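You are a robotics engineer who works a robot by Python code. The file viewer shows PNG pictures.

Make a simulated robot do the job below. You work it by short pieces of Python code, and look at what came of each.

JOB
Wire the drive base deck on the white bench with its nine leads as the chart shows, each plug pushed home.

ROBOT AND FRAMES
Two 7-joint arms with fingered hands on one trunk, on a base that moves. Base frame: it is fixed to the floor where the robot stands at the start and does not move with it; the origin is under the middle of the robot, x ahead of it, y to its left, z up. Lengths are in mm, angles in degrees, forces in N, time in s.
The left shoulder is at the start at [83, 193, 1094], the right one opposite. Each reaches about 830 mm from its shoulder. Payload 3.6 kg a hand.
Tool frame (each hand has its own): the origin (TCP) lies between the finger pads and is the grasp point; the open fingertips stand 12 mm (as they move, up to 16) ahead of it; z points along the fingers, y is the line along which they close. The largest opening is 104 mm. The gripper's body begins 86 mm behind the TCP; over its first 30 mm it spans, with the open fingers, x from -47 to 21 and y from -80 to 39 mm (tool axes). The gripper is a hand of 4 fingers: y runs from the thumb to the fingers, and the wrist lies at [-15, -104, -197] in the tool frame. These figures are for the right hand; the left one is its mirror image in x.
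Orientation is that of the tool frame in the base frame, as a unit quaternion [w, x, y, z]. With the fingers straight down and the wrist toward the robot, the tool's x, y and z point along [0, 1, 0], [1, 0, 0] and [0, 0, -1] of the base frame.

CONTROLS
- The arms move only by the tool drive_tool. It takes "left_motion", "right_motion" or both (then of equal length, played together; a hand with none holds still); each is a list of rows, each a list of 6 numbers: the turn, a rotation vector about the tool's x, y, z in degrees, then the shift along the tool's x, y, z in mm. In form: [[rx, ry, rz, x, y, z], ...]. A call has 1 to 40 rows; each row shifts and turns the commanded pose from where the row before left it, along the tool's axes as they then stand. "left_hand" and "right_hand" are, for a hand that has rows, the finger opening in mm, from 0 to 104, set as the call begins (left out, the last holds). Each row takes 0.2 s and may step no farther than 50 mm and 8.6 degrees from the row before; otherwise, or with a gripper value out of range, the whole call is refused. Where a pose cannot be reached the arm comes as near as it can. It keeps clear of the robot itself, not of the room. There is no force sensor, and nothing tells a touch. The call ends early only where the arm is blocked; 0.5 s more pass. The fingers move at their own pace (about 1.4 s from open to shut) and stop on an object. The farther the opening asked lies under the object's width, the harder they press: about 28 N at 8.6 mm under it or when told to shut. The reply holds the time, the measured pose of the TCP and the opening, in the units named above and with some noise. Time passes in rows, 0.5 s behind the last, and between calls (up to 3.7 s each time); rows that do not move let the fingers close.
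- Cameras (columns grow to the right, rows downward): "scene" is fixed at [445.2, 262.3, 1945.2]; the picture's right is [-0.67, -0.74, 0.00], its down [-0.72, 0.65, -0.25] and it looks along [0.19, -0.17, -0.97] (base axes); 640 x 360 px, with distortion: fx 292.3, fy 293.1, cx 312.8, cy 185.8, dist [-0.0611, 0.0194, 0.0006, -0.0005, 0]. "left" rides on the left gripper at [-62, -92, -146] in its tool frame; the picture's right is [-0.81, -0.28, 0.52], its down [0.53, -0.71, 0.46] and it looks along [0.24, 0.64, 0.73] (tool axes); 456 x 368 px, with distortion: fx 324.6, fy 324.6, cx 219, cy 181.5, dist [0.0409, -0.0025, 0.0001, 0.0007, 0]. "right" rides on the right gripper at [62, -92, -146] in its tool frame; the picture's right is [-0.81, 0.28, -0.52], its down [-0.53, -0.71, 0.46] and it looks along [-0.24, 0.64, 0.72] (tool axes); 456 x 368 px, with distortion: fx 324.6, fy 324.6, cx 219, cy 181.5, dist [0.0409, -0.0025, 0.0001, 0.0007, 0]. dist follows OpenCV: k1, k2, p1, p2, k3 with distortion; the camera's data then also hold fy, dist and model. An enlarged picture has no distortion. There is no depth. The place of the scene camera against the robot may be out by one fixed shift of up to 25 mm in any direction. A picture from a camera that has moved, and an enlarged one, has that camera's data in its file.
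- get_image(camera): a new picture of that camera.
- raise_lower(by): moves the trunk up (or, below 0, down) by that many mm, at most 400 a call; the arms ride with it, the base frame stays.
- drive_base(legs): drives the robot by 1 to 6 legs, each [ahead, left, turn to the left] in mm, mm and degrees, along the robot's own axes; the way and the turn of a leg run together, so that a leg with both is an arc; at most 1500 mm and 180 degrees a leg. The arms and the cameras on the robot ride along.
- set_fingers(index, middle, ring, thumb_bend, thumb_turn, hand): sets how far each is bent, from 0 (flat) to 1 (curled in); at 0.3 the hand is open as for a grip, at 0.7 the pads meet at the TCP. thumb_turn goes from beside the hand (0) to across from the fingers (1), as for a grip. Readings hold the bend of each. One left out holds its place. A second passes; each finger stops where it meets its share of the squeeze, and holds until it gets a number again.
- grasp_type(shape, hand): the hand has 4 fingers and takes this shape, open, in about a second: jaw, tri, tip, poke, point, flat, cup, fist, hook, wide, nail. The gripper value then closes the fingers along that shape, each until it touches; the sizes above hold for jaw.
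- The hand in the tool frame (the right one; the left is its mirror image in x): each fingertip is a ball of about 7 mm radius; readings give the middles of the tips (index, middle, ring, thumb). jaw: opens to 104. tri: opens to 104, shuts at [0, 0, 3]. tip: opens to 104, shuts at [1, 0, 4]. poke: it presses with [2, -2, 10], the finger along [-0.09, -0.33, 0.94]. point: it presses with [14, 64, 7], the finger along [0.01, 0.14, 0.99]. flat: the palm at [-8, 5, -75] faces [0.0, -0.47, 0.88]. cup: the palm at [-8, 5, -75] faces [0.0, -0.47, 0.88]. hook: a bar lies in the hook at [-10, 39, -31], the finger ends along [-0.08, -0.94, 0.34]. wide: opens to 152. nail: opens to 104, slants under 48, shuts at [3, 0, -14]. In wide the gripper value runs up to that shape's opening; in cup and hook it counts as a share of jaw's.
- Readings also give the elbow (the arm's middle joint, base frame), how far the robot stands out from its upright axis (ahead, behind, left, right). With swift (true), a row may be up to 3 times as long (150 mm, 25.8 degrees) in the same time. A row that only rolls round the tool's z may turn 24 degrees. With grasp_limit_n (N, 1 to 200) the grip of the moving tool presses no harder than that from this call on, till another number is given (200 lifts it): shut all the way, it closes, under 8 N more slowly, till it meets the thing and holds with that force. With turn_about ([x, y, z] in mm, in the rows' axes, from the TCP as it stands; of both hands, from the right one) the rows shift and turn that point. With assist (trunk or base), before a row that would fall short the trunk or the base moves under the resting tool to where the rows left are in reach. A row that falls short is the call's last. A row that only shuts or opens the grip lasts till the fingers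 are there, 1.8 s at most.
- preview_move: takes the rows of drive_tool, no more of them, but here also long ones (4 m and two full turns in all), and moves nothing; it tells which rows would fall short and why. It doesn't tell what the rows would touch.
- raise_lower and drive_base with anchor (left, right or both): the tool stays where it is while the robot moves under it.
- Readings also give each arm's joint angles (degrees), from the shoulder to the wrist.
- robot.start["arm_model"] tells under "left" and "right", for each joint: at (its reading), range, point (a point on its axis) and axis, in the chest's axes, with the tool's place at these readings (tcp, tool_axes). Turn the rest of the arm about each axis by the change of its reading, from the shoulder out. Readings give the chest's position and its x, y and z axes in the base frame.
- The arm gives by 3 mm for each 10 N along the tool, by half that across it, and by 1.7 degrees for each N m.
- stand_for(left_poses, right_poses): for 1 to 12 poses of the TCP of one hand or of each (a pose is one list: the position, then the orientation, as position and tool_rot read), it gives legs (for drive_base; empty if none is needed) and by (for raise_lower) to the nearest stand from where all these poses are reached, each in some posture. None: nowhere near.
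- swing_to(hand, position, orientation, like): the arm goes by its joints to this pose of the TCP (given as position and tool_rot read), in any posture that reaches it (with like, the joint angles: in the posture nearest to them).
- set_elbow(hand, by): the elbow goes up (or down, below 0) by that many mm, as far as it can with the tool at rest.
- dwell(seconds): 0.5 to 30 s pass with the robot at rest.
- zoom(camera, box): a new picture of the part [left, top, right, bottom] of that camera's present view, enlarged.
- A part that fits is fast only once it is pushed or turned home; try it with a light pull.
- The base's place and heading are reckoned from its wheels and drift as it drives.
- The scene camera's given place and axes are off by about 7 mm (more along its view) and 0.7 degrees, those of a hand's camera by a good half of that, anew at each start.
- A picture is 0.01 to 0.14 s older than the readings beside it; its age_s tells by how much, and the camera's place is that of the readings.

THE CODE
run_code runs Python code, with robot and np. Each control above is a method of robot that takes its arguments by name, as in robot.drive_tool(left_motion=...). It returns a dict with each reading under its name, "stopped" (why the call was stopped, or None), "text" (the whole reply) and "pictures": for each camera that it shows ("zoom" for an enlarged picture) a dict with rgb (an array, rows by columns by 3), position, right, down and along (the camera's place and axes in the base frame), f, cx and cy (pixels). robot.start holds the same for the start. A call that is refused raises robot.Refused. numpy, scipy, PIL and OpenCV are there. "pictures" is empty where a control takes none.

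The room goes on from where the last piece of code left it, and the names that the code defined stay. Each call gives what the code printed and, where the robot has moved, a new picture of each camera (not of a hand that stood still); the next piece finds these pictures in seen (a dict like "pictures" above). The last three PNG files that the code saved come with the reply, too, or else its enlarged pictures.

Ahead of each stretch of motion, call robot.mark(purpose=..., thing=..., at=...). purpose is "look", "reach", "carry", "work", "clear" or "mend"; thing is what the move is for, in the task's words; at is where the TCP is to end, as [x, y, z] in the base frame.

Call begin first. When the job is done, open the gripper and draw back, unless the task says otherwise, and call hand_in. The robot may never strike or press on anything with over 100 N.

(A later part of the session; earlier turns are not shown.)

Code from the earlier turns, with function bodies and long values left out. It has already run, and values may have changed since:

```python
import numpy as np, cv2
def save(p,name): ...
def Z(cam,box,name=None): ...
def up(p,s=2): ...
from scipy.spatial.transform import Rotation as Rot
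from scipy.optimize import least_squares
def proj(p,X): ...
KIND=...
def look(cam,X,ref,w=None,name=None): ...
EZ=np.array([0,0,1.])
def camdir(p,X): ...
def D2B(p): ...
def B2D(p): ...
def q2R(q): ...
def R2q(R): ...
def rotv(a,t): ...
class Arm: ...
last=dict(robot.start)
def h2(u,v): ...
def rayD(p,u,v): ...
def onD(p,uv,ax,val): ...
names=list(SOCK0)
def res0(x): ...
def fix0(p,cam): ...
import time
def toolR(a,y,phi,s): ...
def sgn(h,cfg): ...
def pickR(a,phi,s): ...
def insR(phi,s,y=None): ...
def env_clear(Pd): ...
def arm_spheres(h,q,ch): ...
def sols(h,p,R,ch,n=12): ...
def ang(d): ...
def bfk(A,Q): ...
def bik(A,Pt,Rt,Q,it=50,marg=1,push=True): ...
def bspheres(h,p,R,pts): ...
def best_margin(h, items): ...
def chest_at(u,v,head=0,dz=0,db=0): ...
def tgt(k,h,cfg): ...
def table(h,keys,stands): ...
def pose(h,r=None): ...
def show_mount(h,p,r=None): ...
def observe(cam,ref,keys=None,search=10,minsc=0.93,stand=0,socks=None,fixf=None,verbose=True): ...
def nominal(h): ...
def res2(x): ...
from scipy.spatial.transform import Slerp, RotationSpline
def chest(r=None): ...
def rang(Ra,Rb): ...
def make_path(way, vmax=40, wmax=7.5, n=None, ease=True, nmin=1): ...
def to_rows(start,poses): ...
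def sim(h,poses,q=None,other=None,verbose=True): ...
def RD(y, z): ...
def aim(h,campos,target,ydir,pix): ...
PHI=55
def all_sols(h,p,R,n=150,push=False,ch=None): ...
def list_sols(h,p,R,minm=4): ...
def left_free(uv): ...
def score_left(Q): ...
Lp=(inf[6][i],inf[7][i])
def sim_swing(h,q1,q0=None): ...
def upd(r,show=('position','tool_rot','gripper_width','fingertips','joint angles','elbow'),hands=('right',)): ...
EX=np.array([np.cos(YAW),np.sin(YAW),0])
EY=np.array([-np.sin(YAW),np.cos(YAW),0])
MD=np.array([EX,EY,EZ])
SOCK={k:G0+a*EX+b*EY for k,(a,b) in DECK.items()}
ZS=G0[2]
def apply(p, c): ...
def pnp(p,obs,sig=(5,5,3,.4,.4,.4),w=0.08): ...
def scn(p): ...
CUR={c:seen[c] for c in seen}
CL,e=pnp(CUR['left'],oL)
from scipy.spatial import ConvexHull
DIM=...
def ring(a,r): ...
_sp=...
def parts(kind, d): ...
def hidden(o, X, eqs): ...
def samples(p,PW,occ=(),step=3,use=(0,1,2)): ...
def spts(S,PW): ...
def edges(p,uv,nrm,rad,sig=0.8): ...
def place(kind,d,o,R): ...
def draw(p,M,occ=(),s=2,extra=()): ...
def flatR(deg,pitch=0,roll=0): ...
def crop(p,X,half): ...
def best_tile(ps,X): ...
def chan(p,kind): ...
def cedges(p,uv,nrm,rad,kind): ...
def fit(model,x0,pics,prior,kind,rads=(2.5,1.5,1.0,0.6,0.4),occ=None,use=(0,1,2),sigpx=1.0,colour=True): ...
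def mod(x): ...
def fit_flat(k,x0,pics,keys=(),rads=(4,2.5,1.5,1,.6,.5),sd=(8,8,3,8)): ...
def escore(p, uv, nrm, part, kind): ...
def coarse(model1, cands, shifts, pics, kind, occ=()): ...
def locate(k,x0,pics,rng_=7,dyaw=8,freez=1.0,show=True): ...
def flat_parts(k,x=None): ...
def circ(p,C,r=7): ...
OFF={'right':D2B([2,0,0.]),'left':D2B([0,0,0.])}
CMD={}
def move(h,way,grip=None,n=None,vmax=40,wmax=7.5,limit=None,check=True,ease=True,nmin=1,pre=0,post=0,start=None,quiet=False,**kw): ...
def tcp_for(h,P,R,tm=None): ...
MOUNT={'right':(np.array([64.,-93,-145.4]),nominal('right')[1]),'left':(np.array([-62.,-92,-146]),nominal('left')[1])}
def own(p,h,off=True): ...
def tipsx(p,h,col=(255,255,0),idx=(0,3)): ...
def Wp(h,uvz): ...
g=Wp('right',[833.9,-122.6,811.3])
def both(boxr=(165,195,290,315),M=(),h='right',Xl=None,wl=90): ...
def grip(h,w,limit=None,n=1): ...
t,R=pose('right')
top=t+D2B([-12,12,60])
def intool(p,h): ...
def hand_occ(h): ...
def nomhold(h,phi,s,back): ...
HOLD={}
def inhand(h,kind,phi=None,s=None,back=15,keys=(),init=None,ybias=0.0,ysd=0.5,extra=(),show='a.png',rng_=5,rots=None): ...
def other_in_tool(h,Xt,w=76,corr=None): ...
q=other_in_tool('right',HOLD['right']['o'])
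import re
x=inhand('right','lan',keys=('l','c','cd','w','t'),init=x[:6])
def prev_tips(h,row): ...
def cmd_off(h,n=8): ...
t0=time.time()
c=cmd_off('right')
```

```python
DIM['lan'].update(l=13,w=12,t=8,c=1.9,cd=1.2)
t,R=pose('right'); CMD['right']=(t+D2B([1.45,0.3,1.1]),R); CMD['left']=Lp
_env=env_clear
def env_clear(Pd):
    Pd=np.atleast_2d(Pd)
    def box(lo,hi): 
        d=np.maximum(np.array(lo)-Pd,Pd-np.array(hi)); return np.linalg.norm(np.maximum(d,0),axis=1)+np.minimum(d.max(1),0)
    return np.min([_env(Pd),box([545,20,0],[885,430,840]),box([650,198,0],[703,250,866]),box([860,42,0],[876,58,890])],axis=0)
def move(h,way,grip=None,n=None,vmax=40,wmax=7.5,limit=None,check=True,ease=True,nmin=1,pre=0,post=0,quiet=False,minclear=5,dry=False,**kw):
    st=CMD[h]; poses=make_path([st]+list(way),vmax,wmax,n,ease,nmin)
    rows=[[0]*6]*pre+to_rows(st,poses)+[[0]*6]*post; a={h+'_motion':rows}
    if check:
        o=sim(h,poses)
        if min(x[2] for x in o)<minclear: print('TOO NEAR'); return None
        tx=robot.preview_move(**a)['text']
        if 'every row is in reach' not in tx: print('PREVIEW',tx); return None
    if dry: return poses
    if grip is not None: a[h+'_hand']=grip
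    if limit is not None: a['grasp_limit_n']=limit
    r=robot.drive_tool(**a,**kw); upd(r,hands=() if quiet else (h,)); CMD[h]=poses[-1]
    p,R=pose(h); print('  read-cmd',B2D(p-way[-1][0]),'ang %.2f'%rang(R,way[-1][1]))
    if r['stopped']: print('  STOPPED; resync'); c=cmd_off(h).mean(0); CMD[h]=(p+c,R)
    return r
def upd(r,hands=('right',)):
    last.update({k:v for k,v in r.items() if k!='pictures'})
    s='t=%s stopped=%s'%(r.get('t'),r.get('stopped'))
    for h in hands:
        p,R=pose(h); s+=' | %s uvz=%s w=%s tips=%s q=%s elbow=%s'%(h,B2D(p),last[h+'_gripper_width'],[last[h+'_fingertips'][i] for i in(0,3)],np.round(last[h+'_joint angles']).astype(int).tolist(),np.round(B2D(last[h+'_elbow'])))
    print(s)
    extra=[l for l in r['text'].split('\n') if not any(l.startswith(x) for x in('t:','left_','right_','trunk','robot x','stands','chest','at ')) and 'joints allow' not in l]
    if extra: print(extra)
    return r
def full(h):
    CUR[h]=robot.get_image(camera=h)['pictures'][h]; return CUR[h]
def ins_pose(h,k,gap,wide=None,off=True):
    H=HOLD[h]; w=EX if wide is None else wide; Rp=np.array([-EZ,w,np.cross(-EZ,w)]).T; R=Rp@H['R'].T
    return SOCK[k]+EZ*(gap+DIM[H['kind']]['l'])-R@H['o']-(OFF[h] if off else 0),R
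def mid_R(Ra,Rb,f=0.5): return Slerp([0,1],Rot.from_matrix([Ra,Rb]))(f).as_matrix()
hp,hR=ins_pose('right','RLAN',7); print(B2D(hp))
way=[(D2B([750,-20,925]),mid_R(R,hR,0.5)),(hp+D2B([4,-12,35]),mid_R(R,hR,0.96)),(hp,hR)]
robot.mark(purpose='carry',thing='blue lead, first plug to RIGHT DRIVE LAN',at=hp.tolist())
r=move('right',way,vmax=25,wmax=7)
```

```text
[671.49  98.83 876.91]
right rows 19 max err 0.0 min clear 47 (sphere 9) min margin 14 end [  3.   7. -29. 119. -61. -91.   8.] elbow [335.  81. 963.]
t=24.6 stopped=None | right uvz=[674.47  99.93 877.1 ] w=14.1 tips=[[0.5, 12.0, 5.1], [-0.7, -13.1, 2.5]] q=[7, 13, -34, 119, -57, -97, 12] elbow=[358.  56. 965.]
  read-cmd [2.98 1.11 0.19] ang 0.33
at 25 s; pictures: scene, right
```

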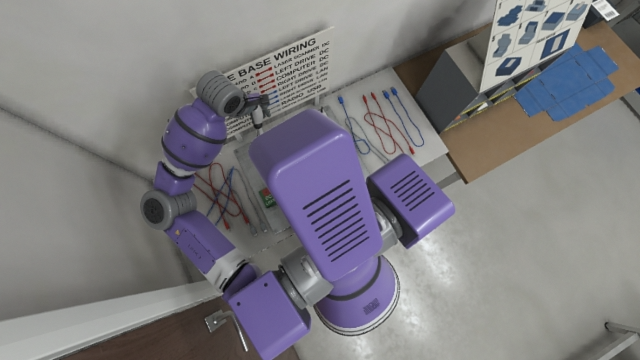

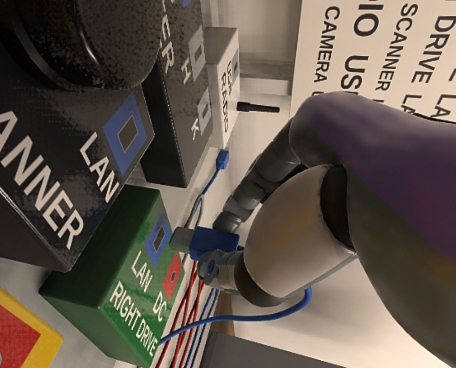

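```python
CUR['right']=seen['right']
pa=Z('right',[125,205,215,278]); save(up(pa),'a.png')
pb=Z('right',[90,90,166,180]); save(up(pb),'b.png')
save(up(full('left')),'c.png')
```

```text
at 25 s; pictures: a.png, b.png, c.png
```

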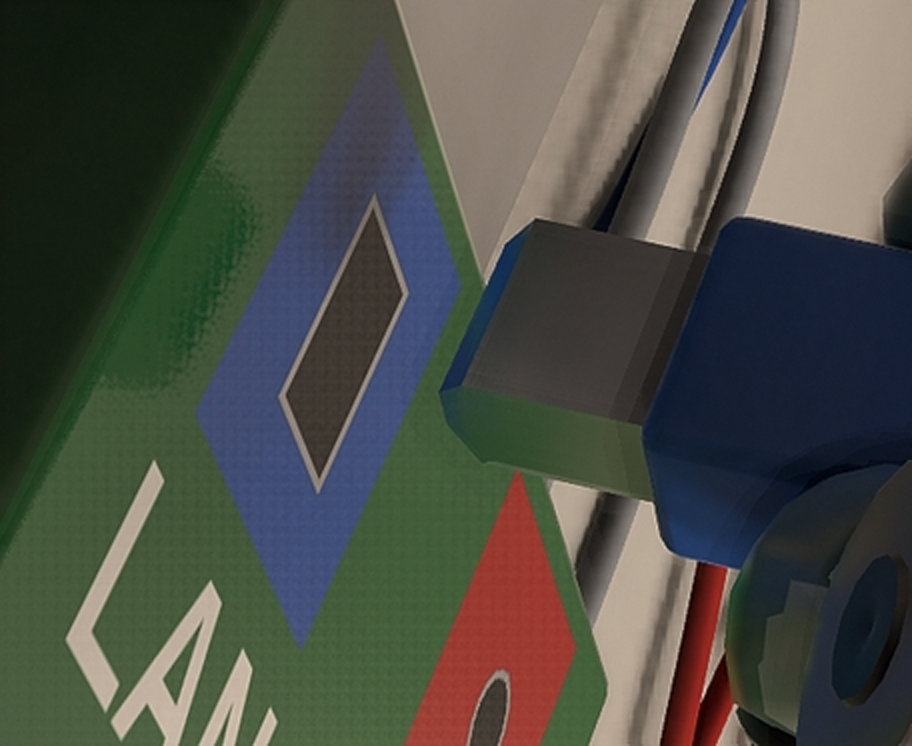

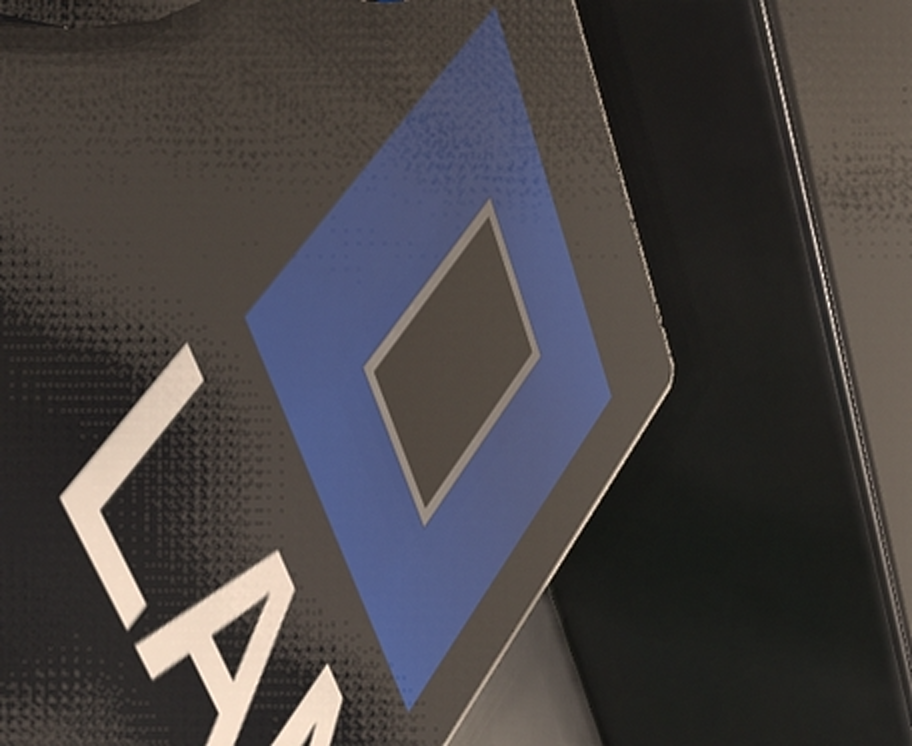

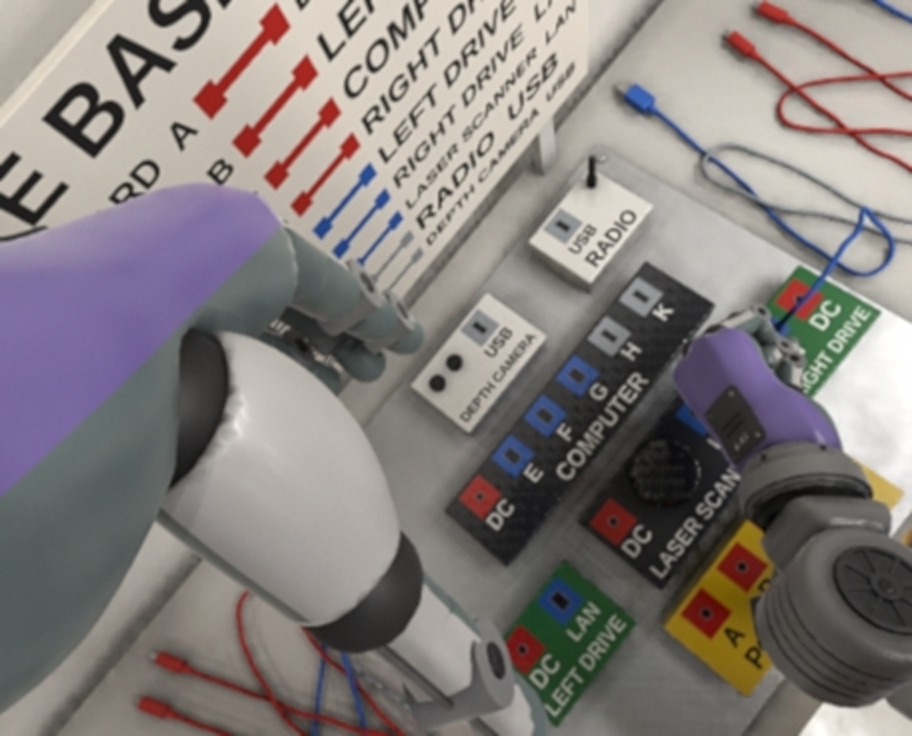

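```python
HOLE={'lan':(12.9,9.1),'usb':(12.9,5.5),'dc':(6.5,6.5)}; HH=0.15
def outline(k,which,hole=None,hh=None):
    C=SOCK[k]; kind=KIND[k]; a,b=(26,26) if which=='sq' else (hole or HOLE)[kind]; C=C+EZ*(0 if which=='sq' else (HH if hh is None else hh))
    if which!='sq' and kind=='dc':
        t=np.linspace(0,2*np.pi,24,endpoint=False)[:,None]; n=np.cos(t)*EX+np.sin(t)*EY; return C+n*a/2,np.cross(EZ,n)
    X=[];T=[]; s=np.linspace(-.85,.85,12 if which=='sq' else 8)[:,None]
    for g in(1,-1):
        X+=[C+g*a/2*EX+s*b/2*EY,C+g*b/2*EY+s*a/2*EX]; T+=[np.tile(g*EY,(len(s),1)),np.tile(-g*EX,(len(s),1))]
    return np.concatenate(X),np.concatenate(T)
def cam_from_tool(p,h,t,R):
    q=dict(p); q['position']=t+R@MOUNT[h][0]; q['right'],q['down'],q['along']=(R@MOUNT[h][1]).T; return q
def nrm2(p,X,T):
    uv=proj(p,X); d=proj(p,X+0.1*T)-uv; d/=np.linalg.norm(d,axis=1)[:,None]; n=np.c_[d[:,1],-d[:,0]]
    out=proj(p,X+0.1*np.cross(T,EZ))-uv; return uv,n*np.sign((n*out).sum(1))[:,None]
def sq_chan(p,kind):
    key='_s'+kind
    if key not in p:
        a=cv2.GaussianBlur(p['rgb'].astype(np.float32),(0,0),0.8)
        p[key]=(a[...,2]-a[...,1]*.6-a[...,0]*.4) if kind=='lan' else (a[...,0]-a[...,1]*1.0) if kind=='dc' else a.mean(2)
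    return p[key]
def prof_edge(G,uv,nrm,rad,sign,lo=1.5,sc=4):
    t=np.arange(-rad-1,rad+1.01,0.25); tg=np.c_[-nrm[:,1],nrm[:,0]]; pr=0
    for k in(-2,-1,0,1,2):
        q=(uv[:,None]+t[None,:,None]*nrm[:,None]+k*tg[:,None]).astype(np.float32)
        pr=pr+cv2.remap(G,q[...,0],q[...,1],cv2.INTER_CUBIC,borderMode=cv2.BORDER_REPLICATE)/5
    g=sign*(pr[:,:-8]-pr[:,8:])/2; tt=t[4:-4]; i=g.argmax(1); ar=np.arange(len(i)); gm=g[ar,i]; ok=(i>0)&(i<len(tt)-1)
    ii=np.clip(i,2,len(tt)-3); den=g[ar,ii-2]-2*g[ar,ii]+g[ar,ii+2]; sub=np.clip(np.where(den<-1e-6,0.25*(g[ar,ii-2]-g[ar,ii+2])/np.minimum(den,-1e-6),0),-.25,.25)
    return uv+(tt[i]+sub)[:,None]*nrm,np.clip((gm-lo)/sc,0,1)*ok
TRUE={}
def deckfit(h,keys=None,main=None,init=None,free=False,show='b.png',search=4,maxd=330):
    t0,R0=init or (CMD[h][0]+OFF[h],CMD[h][1]); ref=cam_from_tool(full(h),h,t0,R0); occT=hand_occ(h)
    if HOLD.get(h): occT=occT+place(HOLD[h]['kind'],DIM[HOLD[h]['kind']],HOLD[h]['o'],HOLD[h]['R'])
    m=1 if h=='right' else -1
    big=np.array([(75,-88),(240,-80),(240,190),(150,190),(60,40)],float)*[m,1]/324.6; big=np.c_[big,np.ones(5)]; occT.append(np.r_[big*100,big*102]@MOUNT[h][1].T+MOUNT[h][0])
    eqs=[ConvexHull(V@R0.T+t0).equations for V in occT]; P={}
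    for k in (keys or names):
        X,_=outline(k,'sq'); c=(X-ref['position'])@ref['along']
        if c.min()<40 or (k!=main and np.linalg.norm(SOCK[k]-ref['position'])>maxd): continue
        uv=proj(ref,X); ins=(uv[:,0]>2)&(uv[:,0]<454)&(uv[:,1]>2)&(uv[:,1]<366)&~hidden(ref['position'],X,eqs)
        if ins.mean()<0.45 and k!=main: continue
        lo,hi=uv.min(0)-12,uv.max(0)+12; c=(lo+hi)/2; w=max(76,hi[0]-lo[0],(hi[1]-lo[1])*456/368); hh=w*368/456
        if w>300: continue
        x0=np.clip(c[0]-w/2,0,456-w); y0=np.clip(c[1]-hh/2,0,368-hh); P[k]=Z(h,[x0,y0,x0+w,y0+hh])
    piv=SOCK[main] if main else t0
    def tool(x): 
        dR=Rot.from_rotvec(np.radians(x[3:6])).as_matrix(); return piv+dR@(t0-piv)+x[:3],dR@R0
    def vis(p,X,uv,eqs):
        H,W=p['rgb'].shape[:2]; return (uv[:,0]>3)&(uv[:,0]<W-4)&(uv[:,1]>3)&(uv[:,1]<H-4)&~hidden(p['position'],X,eqs)
    sg=lambda k:-1 if k in('DUSB','RUSB') else 1
    x=np.zeros(6)
    if search:
        g=np.arange(-search,search+.1,0.5); sh=np.array([[a,b,c] for a in g for b in g for c in g[np.abs(g)<=3]]); tot=0
        for k,p0 in P.items():
            p=cam_from_tool(p0,h,t0,R0); X,T=outline(k,'sq'); uv,n=nrm2(p,X,T); v=vis(p,X,uv,eqs)
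            if v.sum()<4: continue
            q=proj(p,(X[v][None]-sh[:,None]).reshape(-1,3)).reshape(len(sh),-1,2); d=max(1.5,0.35*p['f']/np.linalg.norm(SOCK[k]-p['position'])); G=sq_chan(p0,KIND[k])
            rm=lambda q:cv2.remap(G,q[...,0].astype(np.float32),q[...,1].astype(np.float32),cv2.INTER_LINEAR,borderMode=cv2.BORDER_REPLICATE)
            tot=tot+np.clip(sg(k)*(rm(q-n[v]*d)-rm(q+n[v]*d)),-20,20).sum(1)*(2 if k==main else 1)
        x[:3]=sh[np.argmax(tot)]
    if free: x=np.r_[x,12.9,9.1,12.9,5.5,6.5,HH]
    x00=x.copy()
    def hl(x): return (dict(lan=x[6:8],usb=x[8:10],dc=(x[10],x[10])),x[11]) if free else (HOLE,HH)
    for rm_ in(1.0,0.6,0.3,0.2):
        t,R=tool(x); data=[]; eqs=[ConvexHull(V@R.T+t).equations for V in occT]
        for k,p0 in P.items():
            p=cam_from_tool(p0,h,t,R); sc=p['f']/np.linalg.norm(SOCK[k]-p['position'])
            for wh in(('sq','hole') if rm_<0.5 else('sq',)):
                X,T=outline(k,wh,*hl(x)); uv,n=nrm2(p,X,T); v=vis(p,X,uv,eqs)
                if v.sum()<2: continue
                e,w=prof_edge(sq_chan(p0,KIND[k]) if wh=='sq' else sq_chan(p0,'usb'),uv[v],n[v],max(2,rm_*sc),sg(k) if wh=='sq' else -1)
                data.append((k,wh,v,e,n[v],w*(1.5 if k==main else 1)))
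        def f(x):
            t,R=tool(x); o=[((proj(cam_from_tool(P[k],h,t,R),outline(k,wh,*hl(x))[0][v])-e)*n).sum(1)*w/0.6 for k,wh,v,e,n,w in data]
            return np.concatenate(o+[x[:3]/3,x[3:6]/0.3,(x[6:]-x00[6:])/0.5])
        s=least_squares(f,x,loss='cauchy',f_scale=max(1,rm_*4)); x=s.x
    t,R=tool(x); TRUE[h]=(t,R); r=s.fun; i=0; st={}
    for k,wh,v,e,n,w in data:
        rr=r[i:i+len(w)]; i+=len(w); st.setdefault(k,[]).append('%d/%d'%(((np.abs(rr)<1.5)&(w>.3)).sum(),len(w)))
    sd=np.sqrt(np.diag(np.linalg.pinv(s.jac.T@s.jac)))
    print('deck: true-cmd',B2D(t-CMD[h][0]),'true-read',B2D(t-pose(h)[0]),'rot',x[3:6],x[6:],'sd',sd[:3],' '.join(k+':'+','.join(v) for k,v in st.items()))
    if HOLD.get(h) and main: report(h,main)
    if show and main:
        p=cam_from_tool(P[main],h,t,R); M=[[V@R.T+t for V in place(HOLD[h]['kind'],DIM[HOLD[h]['kind']],HOLD[h]['o'],HOLD[h]['R'])]] if HOLD.get(h) else []
        save(draw(p,M,occ=[V@R.T+t for V in hand_occ(h)],extra=[(outline(main,'sq')[0],(255,255,0)),(outline(main,'hole')[0],(255,255,0))]),show)
    return t,R
def report(h,k):
    t,R=TRUE[h]; H=HOLD[h]; o=t+R@H['o']; Rp=R@H['R']; tip=o+Rp[:,0]*DIM[H['kind']]['l']; a=B2D(Rp[:,0]); w=B2D(Rp[:,1])
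    print('  TIP rel %s'%k,B2D(tip-SOCK[k]),'front z %.2f'%(o[2]-ZS),'tilt u,v %.1f %.1f'%(np.degrees(a[0]),np.degrees(a[1])),'yaw %.1f'%np.degrees(np.arctan2(w[1],w[0])))
    return B2D(tip-SOCK[k])
x=inhand('right','lan',init=HOLD['right']['x'])
deckfit('right',main='RLAN',free=True)
```

```text
inhand x [ 1.16  0.61  3.18 -0.24 -1.5   0.74] inl 0.81 sd [0.21 0.33 0.55 1.5  0.54 0.36] 
  tip [21.77  0.22 23.41] centre-mid [-0.    0.39  2.76] back 16.2
deck: true-cmd [3.61 0.33 1.71] true-read [ 0.62 -0.78  1.52] rot [ 0.36 -0.19 -0.08] [13.06  9.06 13.19  5.69  6.43  0.36] sd [0.03 0.05 0.02] SLAN:36/48,32/32 RLAN:36/48,32/32 RDC:48/48,24/24 H:48/48,32/32 K:47/48,32/32
  TIP rel RLAN [ 2.45 -0.1   8.13] front z 21.13 tilt u,v 1.2 0.0 yaw -0.1
at 25 s; pictures: a.png, b.png
```

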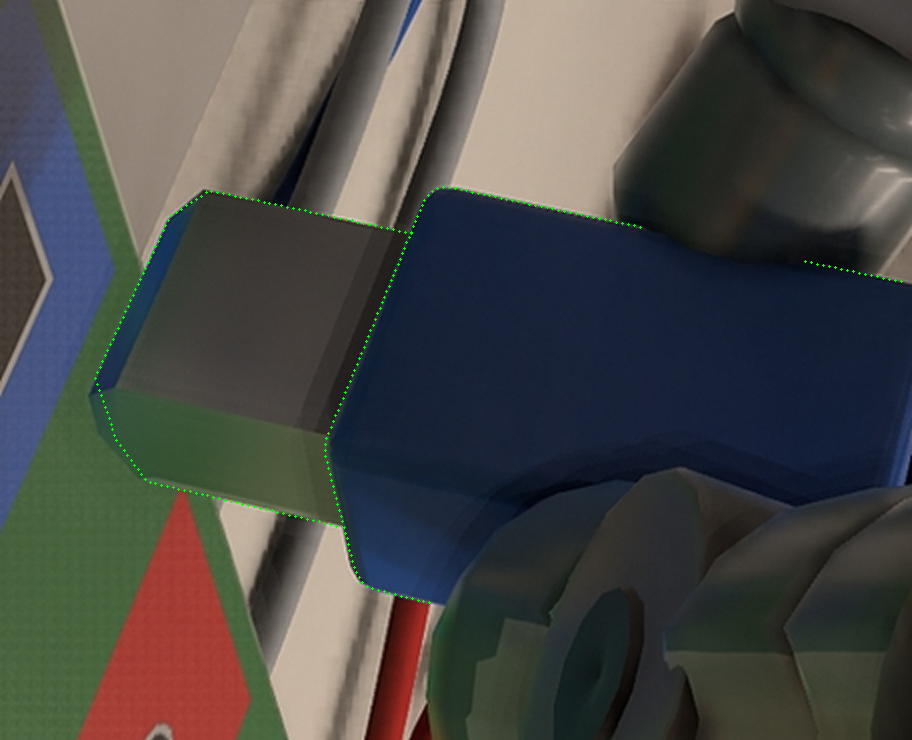

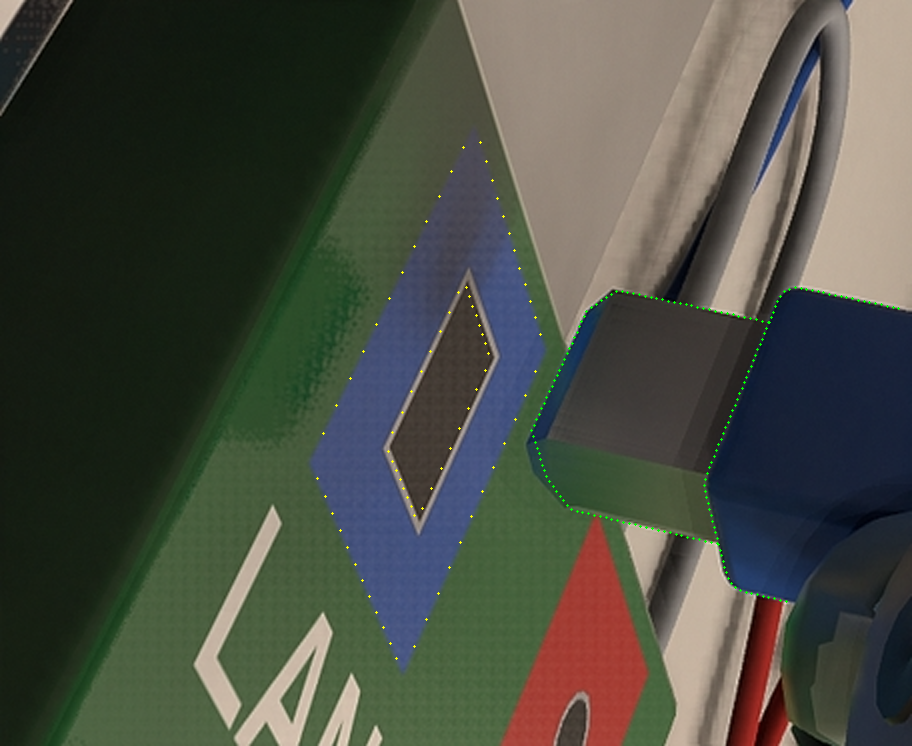

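```python
HOLE={'lan':(13.05,9.05),'usb':(13.1,5.6),'dc':(6.45,6.45)}; HH=0.35
for k in('lan','usb'): DIM[k]['cw']=DIM[k]['cd']
DIM['lan'].update(cw=0.8,cd=1.7)
_parts0=parts
def parts(kind,d):
    P=_parts0(kind,d)
    if kind!='dc':
        P[1]=np.array([[a,j*(d['w']/2-e),k*(d['t']/2-f)] for a,e,f in((-0.5,0,0),(d['l']-d['c'],0,0),(d['l'],d['cw'],d['cd'])) for j in(1,-1) for k in(1,-1)])
    return P
x=inhand('right','lan',init=HOLD['right']['x'],keys=('l','c','cd','cw','w','t','W','T','r')); report('right','RLAN')
```

```text
inhand x [ 0.99 -0.07  1.96  1.45 -0.11 -0.1  13.02  1.92  2.1   0.63 11.9   7.8  15.91 13.08  1.43] inl 0.92 sd [0.26 0.49 0.85 1.19 0.71 0.47 0.21 0.22 0.34 0.23 0.28 0.44 0.27 0.34 0.31] 
  tip [22.51 -0.65 22.06] centre-mid [-0.    0.01  1.93] back 16.0
  TIP rel RLAN [1.59 1.44 8.33] front z 21.33 tilt u,v 0.3 1.4 yaw -1.8
at 25 s; pictures: a.png
```

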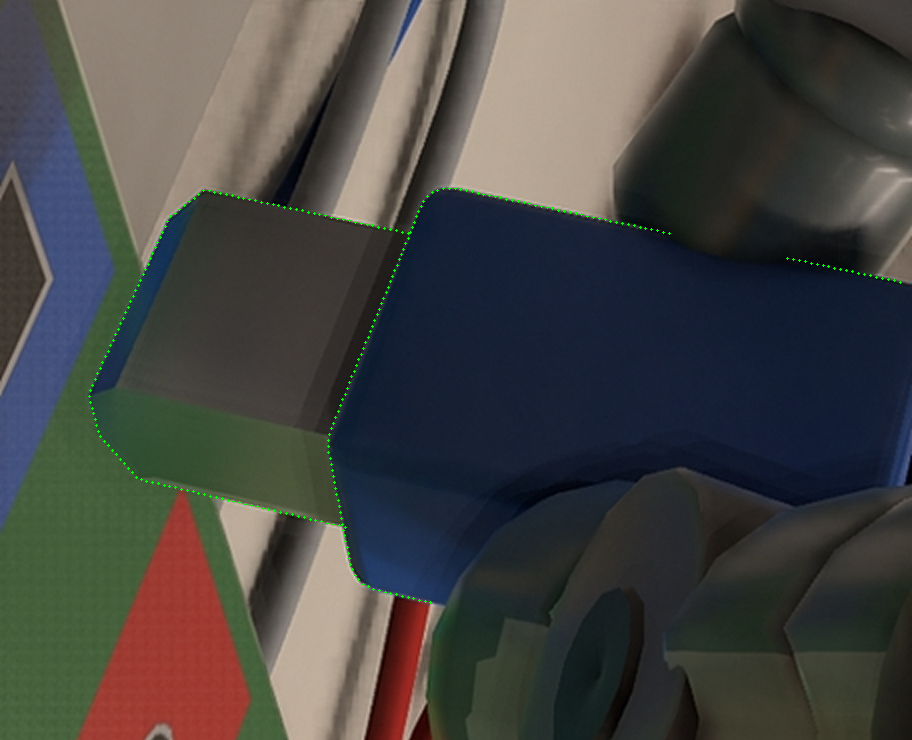

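```python
DIM['lan'].update(l=13,c=2,cd=2,cw=0.6,w=12,t=8,W=16,T=13,r=1.45)
oL=observe('left',apply(CUR['left'],CL),search=3,stand=1,fixf=lambda p,c:apply(p,CL)); CL,e=pnp(CUR['left'],oL); print(CL,e)
def other_in_tool(h,Xt,w=76):
    o='left' if h=='right' else 'right'; t,R=TRUE[h]
    p=apply(look(o,t+R@Xt,CUR[o],w),CL); q=dict(p); q['position']=(p['position']-t)@R
    for k in('right','down','along'): q[k]=p[k]@R
    return q
x=inhand('right','lan',init=HOLD['right']['x']); report('right','RLAN')
q=other_in_tool('right',HOLD['right']['o']); q=crop(q,HOLD['right']['o']-15*HOLD['right']['R'][:,0],35)
save(np.hstack([up(q,4),draw(q,[place('lan',DIM['lan'],HOLD['right']['o'],HOLD['right']['R'])],s=4)]),'b.png')
```

```text
left A(0.4,0.6) B(0.6,0.7) LDC(0.2,1.0) LLAN(0.3,1.0) SDC(0.4,0.9) CDC(0.4,1.2) E(0.5,1.0) F(0.6,1.1) G(0.7,1.1) H(0.7,1.0) K(0.9,1.0) DUSB(0.7,1.3) RUSB(0.9,1.1)
[-2.16 -1.97 -0.24 -0.04  0.   -0.09] 0.39402405562775916
inhand x [ 1.22  0.35  2.68  1.26 -0.34 -0.07] inl 0.97 sd [0.2  0.32 0.53 1.17 0.39 0.31] 
  tip [22.25 -0.21 22.81] centre-mid [0.   0.43 2.57] back 16.2
  TIP rel RLAN [2.02 0.68 8.09] front z 21.09 tilt u,v 0.4 1.2 yaw -1.6
at 25 s; pictures: a.png, b.png
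```

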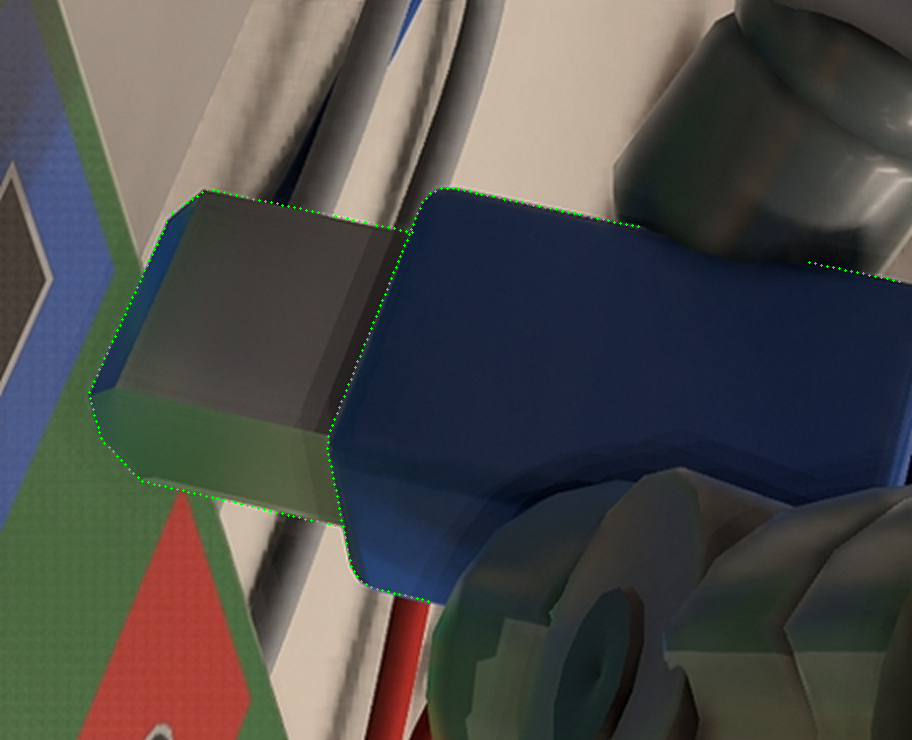

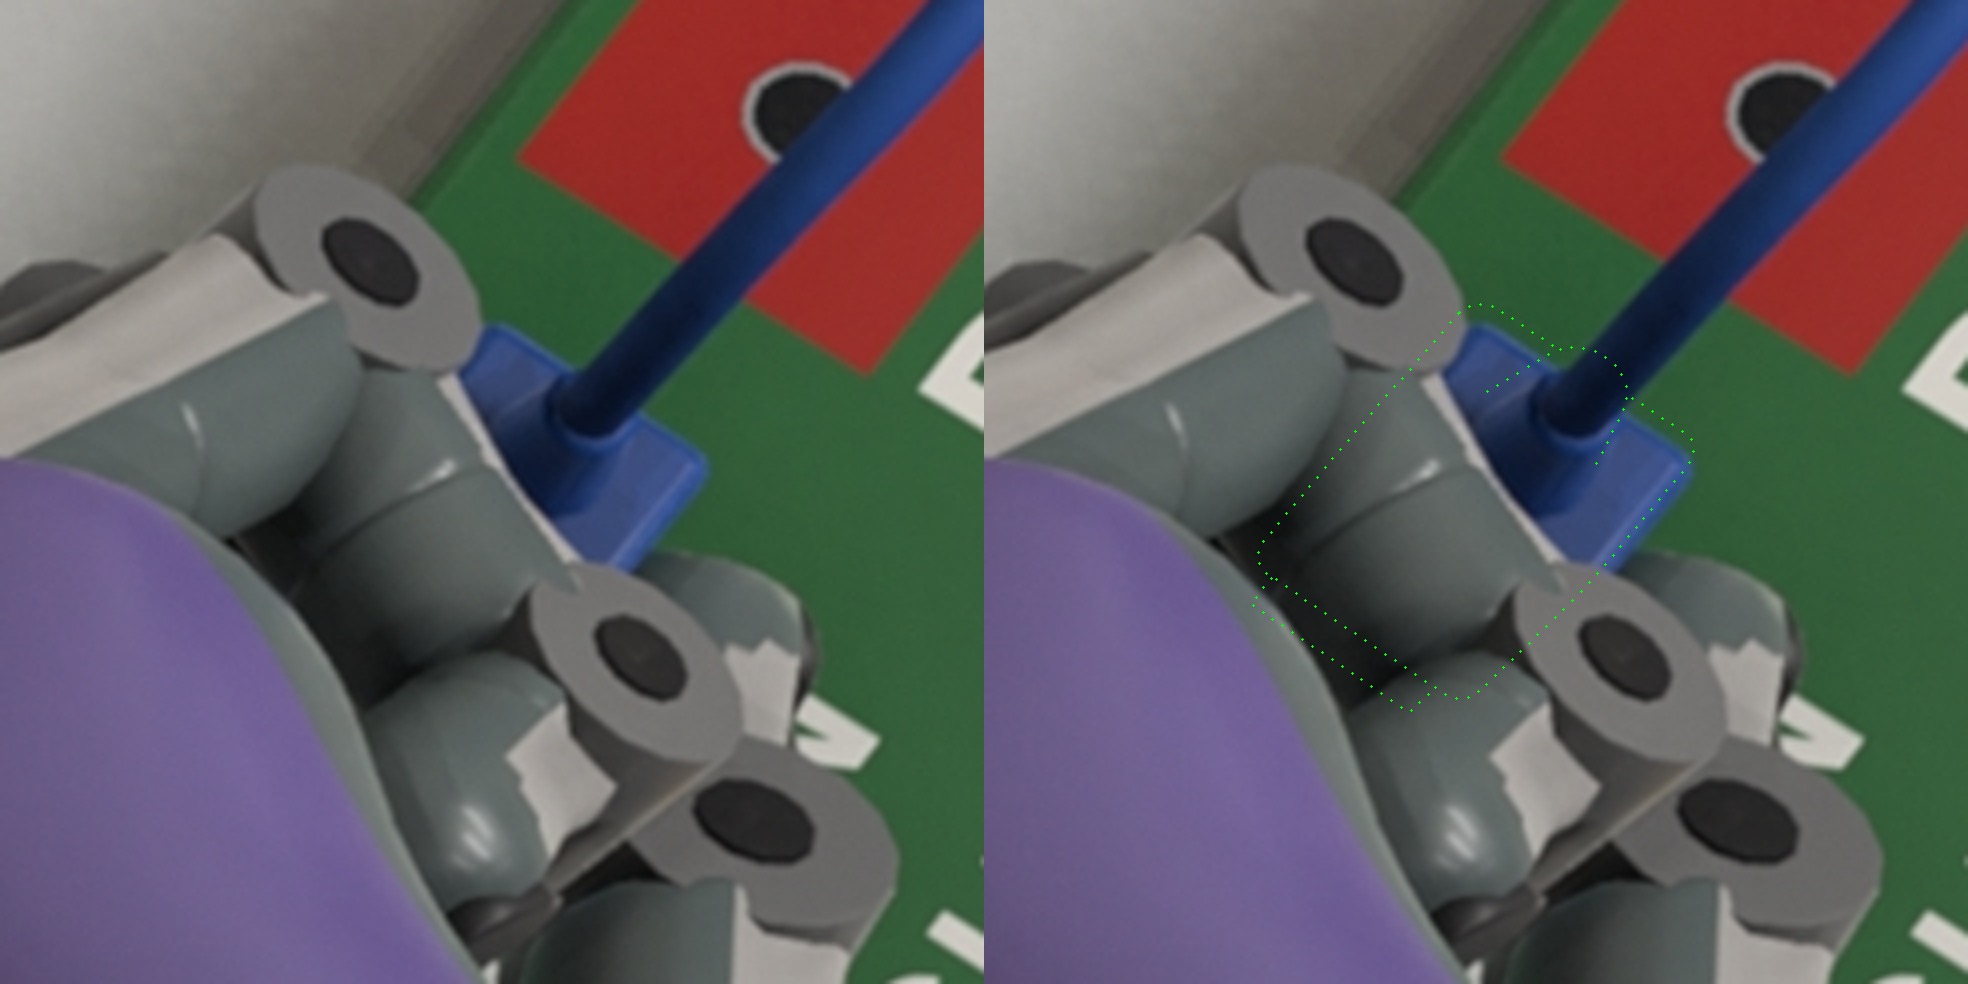

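```python
q=other_in_tool('right',HOLD['right']['o'])
xi=HOLD['right']['x'].copy(); xi[:3]+=HOLD['right']['R'].T@(MOUNT['right'][0]-HOLD['right']['o'])/200*1.3
for ks in((),('L','rl','r1','r2')):
    x=inhand('right','lan',init=xi,extra=[q],keys=ks,ysd=1.0,show=None); report('right','RLAN')
qq=crop(q,HOLD['right']['o']-25*HOLD['right']['R'][:,0],20); d=dict(DIM['lan']); d.update(zip(ks,x[6:]))
save(np.hstack([draw(qq,[place('lan',d,HOLD['right']['o'],HOLD['right']['R'])],s=5)]),'b.png')
pz=intool(Z('right',[190,210,266,275]),'right'); save(draw(pz,[place('lan',d,HOLD['right']['o'],HOLD['right']['R'])]),'a.png')
```

```text
inhand x [ 0.89 -0.19  1.78  0.93 -0.89  0.25] inl 0.55 sd [0.05 0.08 0.11 0.67 0.25 0.21] 
  tip [22.42 -0.69 21.99] centre-mid [-0.   -0.24  1.54] back 15.9
  TIP rel RLAN [1.55 1.44 8.44] front z 21.44 tilt u,v 0.7 0.6 yaw -1.3
inhand x [ 0.92 -0.15  1.86  0.96 -0.79  0.28 25.72 10.04  3.54  2.7 ] inl 0.57 sd [0.05 0.08 0.13 0.65 0.29 0.21 0.28 0.59 0.35 0.27] 
  tip [22.41 -0.64 22.06] centre-mid [ 0.   -0.19  1.65] back 15.9
  TIP rel RLAN [1.6  1.38 8.41] front z 21.41 tilt u,v 0.7 0.7 yaw -1.3
at 25 s; pictures: b.png, a.png
```

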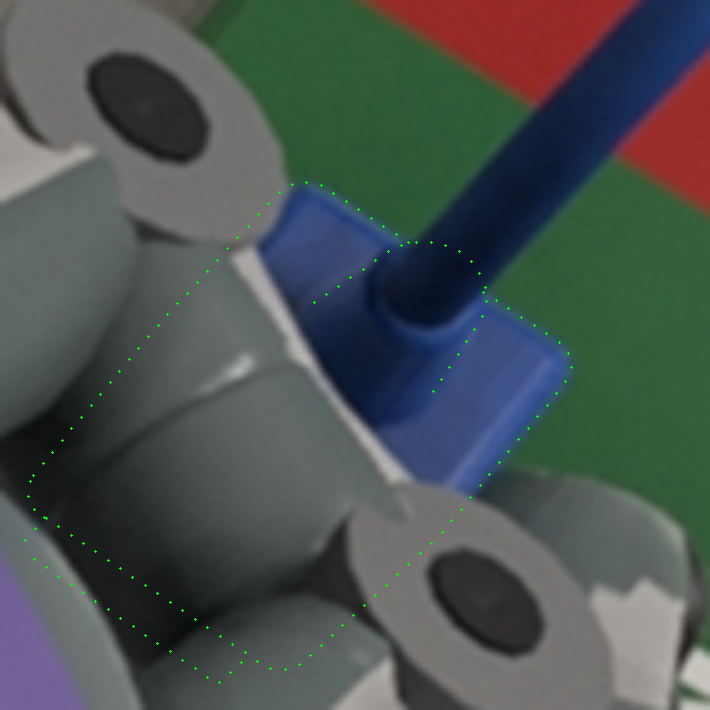

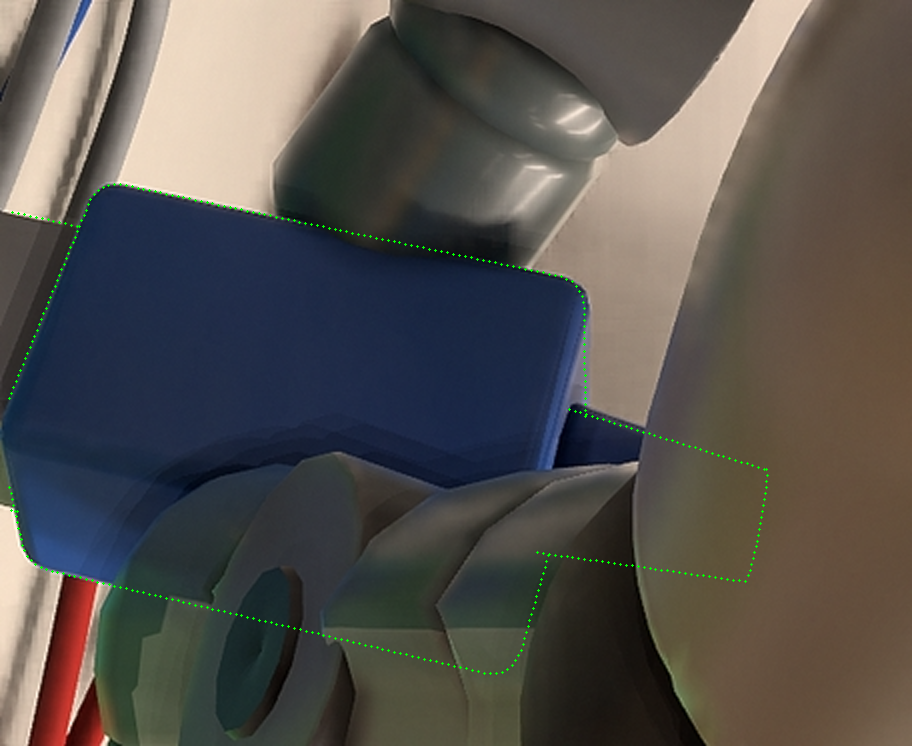

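```python
def inhand(h,kind,phi=None,s=None,back=15,keys=(),init=None,ybias=-0.2,ysd=0.4,extra=(),show='a.png',rng_=5,rots=None,third=None,use=(0,1,2)):
    phi=PHI if phi is None else phi; s=s or sgn(h,'B'); o0,R0,mid=nomhold(h,phi,s,back); m=1 if h=='right' else -1
    c=intool(CUR[h],h); u,v=proj(c,o0-6*R0[:,0]); p=intool(Z(h,[u-45,v-36,u+45,v+36]),h); p['occ']=hand_occ(h)
    def pz(x): return o0+R0@x[:3],R0@Rot.from_rotvec(np.radians(x[3:6])).as_matrix()
    def mod(x):
        d=dict(DIM[kind]); d.update(zip(keys,x[6:]))
        if kind=='dc': d['T']=d['W']; d['t']=d['w']
        return [place(kind,d,*pz(x))]
    if init is None:
        g=np.arange(-rng_,rng_+.1,0.4); sh=np.array([R0@[a,0,b] for a in g for b in g])
        cands=rots or [(0,b,c_) for b in(-8,-4,0,4,8) for c_ in((0,) if kind!='dc' else(-8,-4,0,4,8))]
        sc,c_,d=coarse(lambda c_:place(kind,DIM[kind],*pz(np.r_[0,0,0,c_])),cands,sh,[p],kind); init=np.r_[R0.T@d,c_]
    elif init is True:
        H=HOLD[h]; init=np.r_[R0.T@(H['o']-o0),np.degrees(Rot.from_matrix(R0.T@H['R']).as_rotvec())]
    x0=np.r_[init,[DIM[kind][k] for k in keys]]
    def prior(x):
        o,Rr=pz(x); cen=o-Rr[:,0]*((o-mid)@Rr[:,0])
        return np.r_[(cen[1]-mid[1]-ybias)/ysd,x[0]/6,x[2]/4 if third is None else ((cen-mid)@R0[:,2]-third[0])/third[1],x[3]/(0.01 if kind=='dc' else 3),x[4]/10,x[5]/(8 if kind=='dc' else 3),(x[6:]-x0[6:])/0.6]
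    x,inf=fit(mod,x0,[p]+list(extra),prior,kind,rads=(1.2,.8,.5,.3,.25),use=use)
    o,Rr=pz(x); HOLD[h]=dict(kind=kind,o=o,R=Rr,x=x[:6],p=p,phi=phi,s=s); tip=o+Rr[:,0]*DIM[kind]['l']
    print('inhand x',x,'inl',inf['inl'],'tip',tip,'centre-mid',((o-Rr[:,0]*((o-mid)@Rr[:,0])-mid)@R0)[1:],'back %.1f'%((o-mid)@Rr[:,0]))
    if show: save(np.hstack([cv2.resize(draw(q,mod(x)),(684,552),interpolation=cv2.INTER_AREA) for q in [p]+list(extra)]),show)
    return x
def true2cmd(h,t,R):
    tt,Rt=TRUE[h]; tc,Rc_=CMD[h]; return t+(tc-tt),R@Rt.T@Rc_
def aligned(h,k,gap,wide=None,du=0,dv=0):
    t,R=ins_pose(h,k,gap,wide,off=False); return true2cmd(h,t+D2B([du,dv,0]),R)
def measure(h,k,two=True,show=True,**kw):
    global CL
    H=HOLD[h]; deckfit(h,main=k,init=(CMD[h][0]+(TRUE[h][0]-TRUE['cmd'][0]),CMD[h][1]@TRUE['cmd'][1].T@TRUE[h][1]) if 'cmd' in TRUE else None,show=None,search=2.5 if 'cmd' in TRUE else 4); TRUE['cmd']=CMD[h]
    ex=[]
    if two:
        reg_other(h); ex=[other_in_tool(h,H['o']-15*H['R'][:,0])]
    inhand(h,H['kind'],phi=H['phi'],s=H['s'],init=True,extra=ex,show=None,**kw); e=report(h,k)
    if show: view(h,k,ex)
    return e
def view(h,k,ex=(),name='a.png'):
    H=HOLD[h]; t,R=TRUE[h]; PW=place(H['kind'],DIM[H['kind']],H['o'],H['R']); c=intool(CUR[h],h); u,v=(proj(c,H['o'])+proj(c,(SOCK[k]-t)@R))/2
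    p=intool(Z(h,[u-45,v-42,u+60,v+42]),h); xt=[((outline(k,w)[0]-t)@R,(255,255,0)) for w in('sq','hole')]
    ims=[draw(p,[PW],occ=hand_occ(h),extra=xt)]
    for q in ex: im=draw(crop(q,H['o']-22*H['R'][:,0],25),[PW],s=4); ims.append(cv2.resize(im,(int(im.shape[1]*len(ims[0])/len(im)),len(ims[0]))))
    save(np.hstack(ims),name)
def reg_other(h,search=4,verbose=False):
    global CL
    o='left' if h=='right' else 'right'; full(o); ob=observe(o,apply(CUR[o],CL),search=search,stand=1,fixf=lambda p,c:apply(p,CL),verbose=verbose)
    if len(ob)>=3:
        c0=CL.copy()
        def f(c):
            q=apply(CUR[o],c); return np.r_[np.concatenate([(camdir(q,SOCK[k])-d)*np.linalg.norm(SOCK[k]-q['position'])/0.08 for k,d in ob.items()]),(c-c0)/np.array([2,2,2,.2,.2,.2])]
        CL=least_squares(f,c0,loss='soft_l1').x
    else: print('few sockets for the other camera',list(ob))
TRUE['cmd']=CMD['right']
tp=aligned('right','RLAN',1.5)
robot.mark(purpose='carry',thing='blue lead, first plug to RIGHT DRIVE LAN',at=tp[0].tolist())
r=move('right',[tp],nmin=2,post=1)
e=measure('right','RLAN')
```

```text
right rows 2 max err 0.0 min clear 41 (sphere 9) min margin 20 end [  4.  11. -31. 118. -59. -93.  10.] elbow [343.  64. 964.]
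t=25.7 stopped=None | right uvz=[671.45  98.44 870.6 ] w=14.1 tips=[[0.5, 12.0, 5.1], [-0.7, -13.1, 2.5]] q=[6, 14, -34, 118, -57, -96, 12] elbow=[357.  53. 966.]
  read-cmd [1.3  0.59 0.66] ang 0.40
deck: true-cmd [3.29 0.36 2.04] true-read [ 2.   -0.23  1.38] rot [-0.07  0.34  0.02] [] sd [0.03 0.05 0.02] SLAN:46/48,32/32 RLAN:29/39,23/24 RDC:45/45,24/24 H:48/48,32/32 K:47/48,32/32
  TIP rel RLAN [-0.48 -0.05  1.85] front z 14.85 tilt u,v -0.3 -0.2 yaw 0.0
Traceback (most recent call last):
  File "code47", line 57, in <module>
    e=measure('right','RLAN')
  File "code47", line 35, in measure
    inhand(h,H['kind'],phi=H['phi'],s=H['s'],init=True,extra=ex,show=None,**kw); e=report(h,k)
                           ~^^^^^^^
KeyError: 'phi'
at 26 s; pictures: scene, right, 340_zoom.png, 341_zoom.png, 342_zoom.png
```

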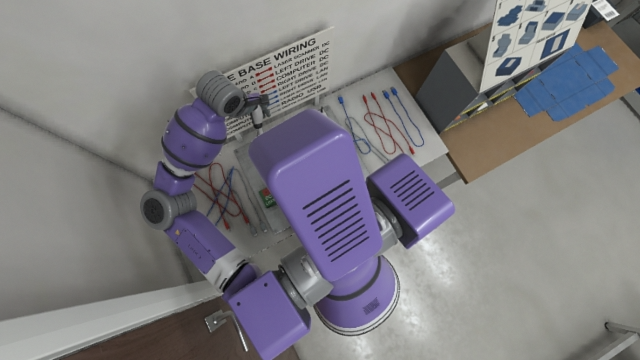

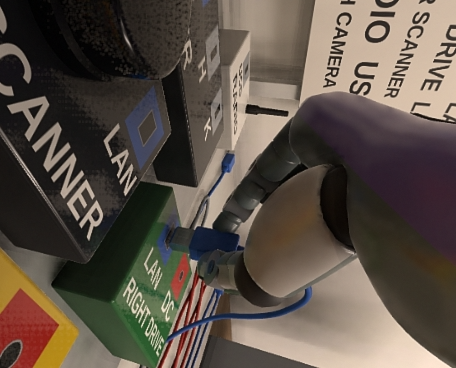

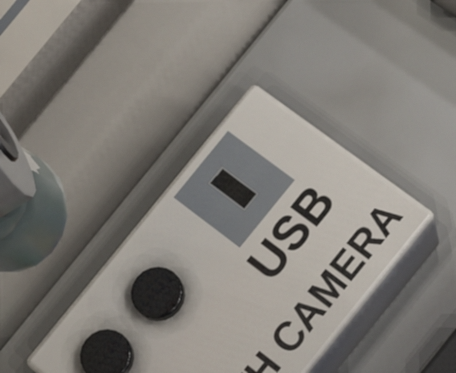

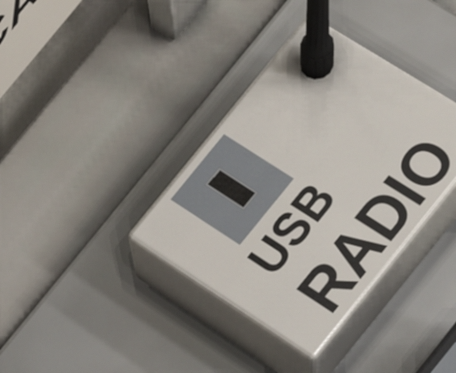

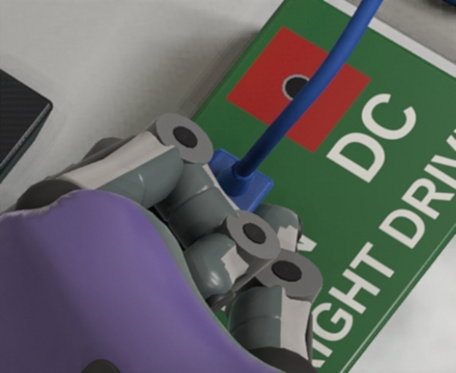

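```python
HOLD['right'].update(phi=55,s=1)
tp1=aligned('right','RLAN',0.8); tp=aligned('right','RLAN',-5)
robot.mark(purpose='work',thing='blue lead, first plug into RIGHT DRIVE LAN',at=tp[0].tolist())
r=move('right',[tp1,tp],vmax=2)
e=measure('right','RLAN',two=False,use=(0,))
```

```text
right rows 5 max err 0.0 min clear 36 (sphere 9) min margin 21 end [  2.   8. -29. 117. -61. -89.  10.] elbow [333.  74. 964.]
t=27.4 stopped=None | right uvz=[672.53  99.85 864.2 ] w=13.6 tips=[[0.5, 12.0, 5.1], [-0.7, -13.1, 2.5]] q=[6, 14, -34, 117, -57, -95, 14] elbow=[357.  51. 965.]
  read-cmd [2.07 2.03 1.09] ang 0.57
deck: true-cmd [3.28 0.96 2.45] true-read [ 1.21 -1.07  1.36] rot [ 0.24 -0.1   0.05] [] sd [0.02 0.04 0.02] D:24/24,13/14 SLAN:43/48,32/32 RLAN:28/39,10/10 RDC:36/36,24/24 H:48/48,32/32 K:48/48,32/32
  TIP rel RLAN [ 0.01  0.74 -4.61] front z 8.39 tilt u,v 0.0 0.3 yaw 0.0
inhand x [ 0.34 -0.01  2.48 -0.53 -3.01 -0.26] inl 0.81 tip [21.29 -0.62 22.63] centre-mid [0.05 1.67] back 15.4
  TIP rel RLAN [ 0.05 -0.39 -4.03] front z 8.96 tilt u,v -0.4 -2.0 yaw 1.5
at 27 s; pictures: scene, right, a.png
```

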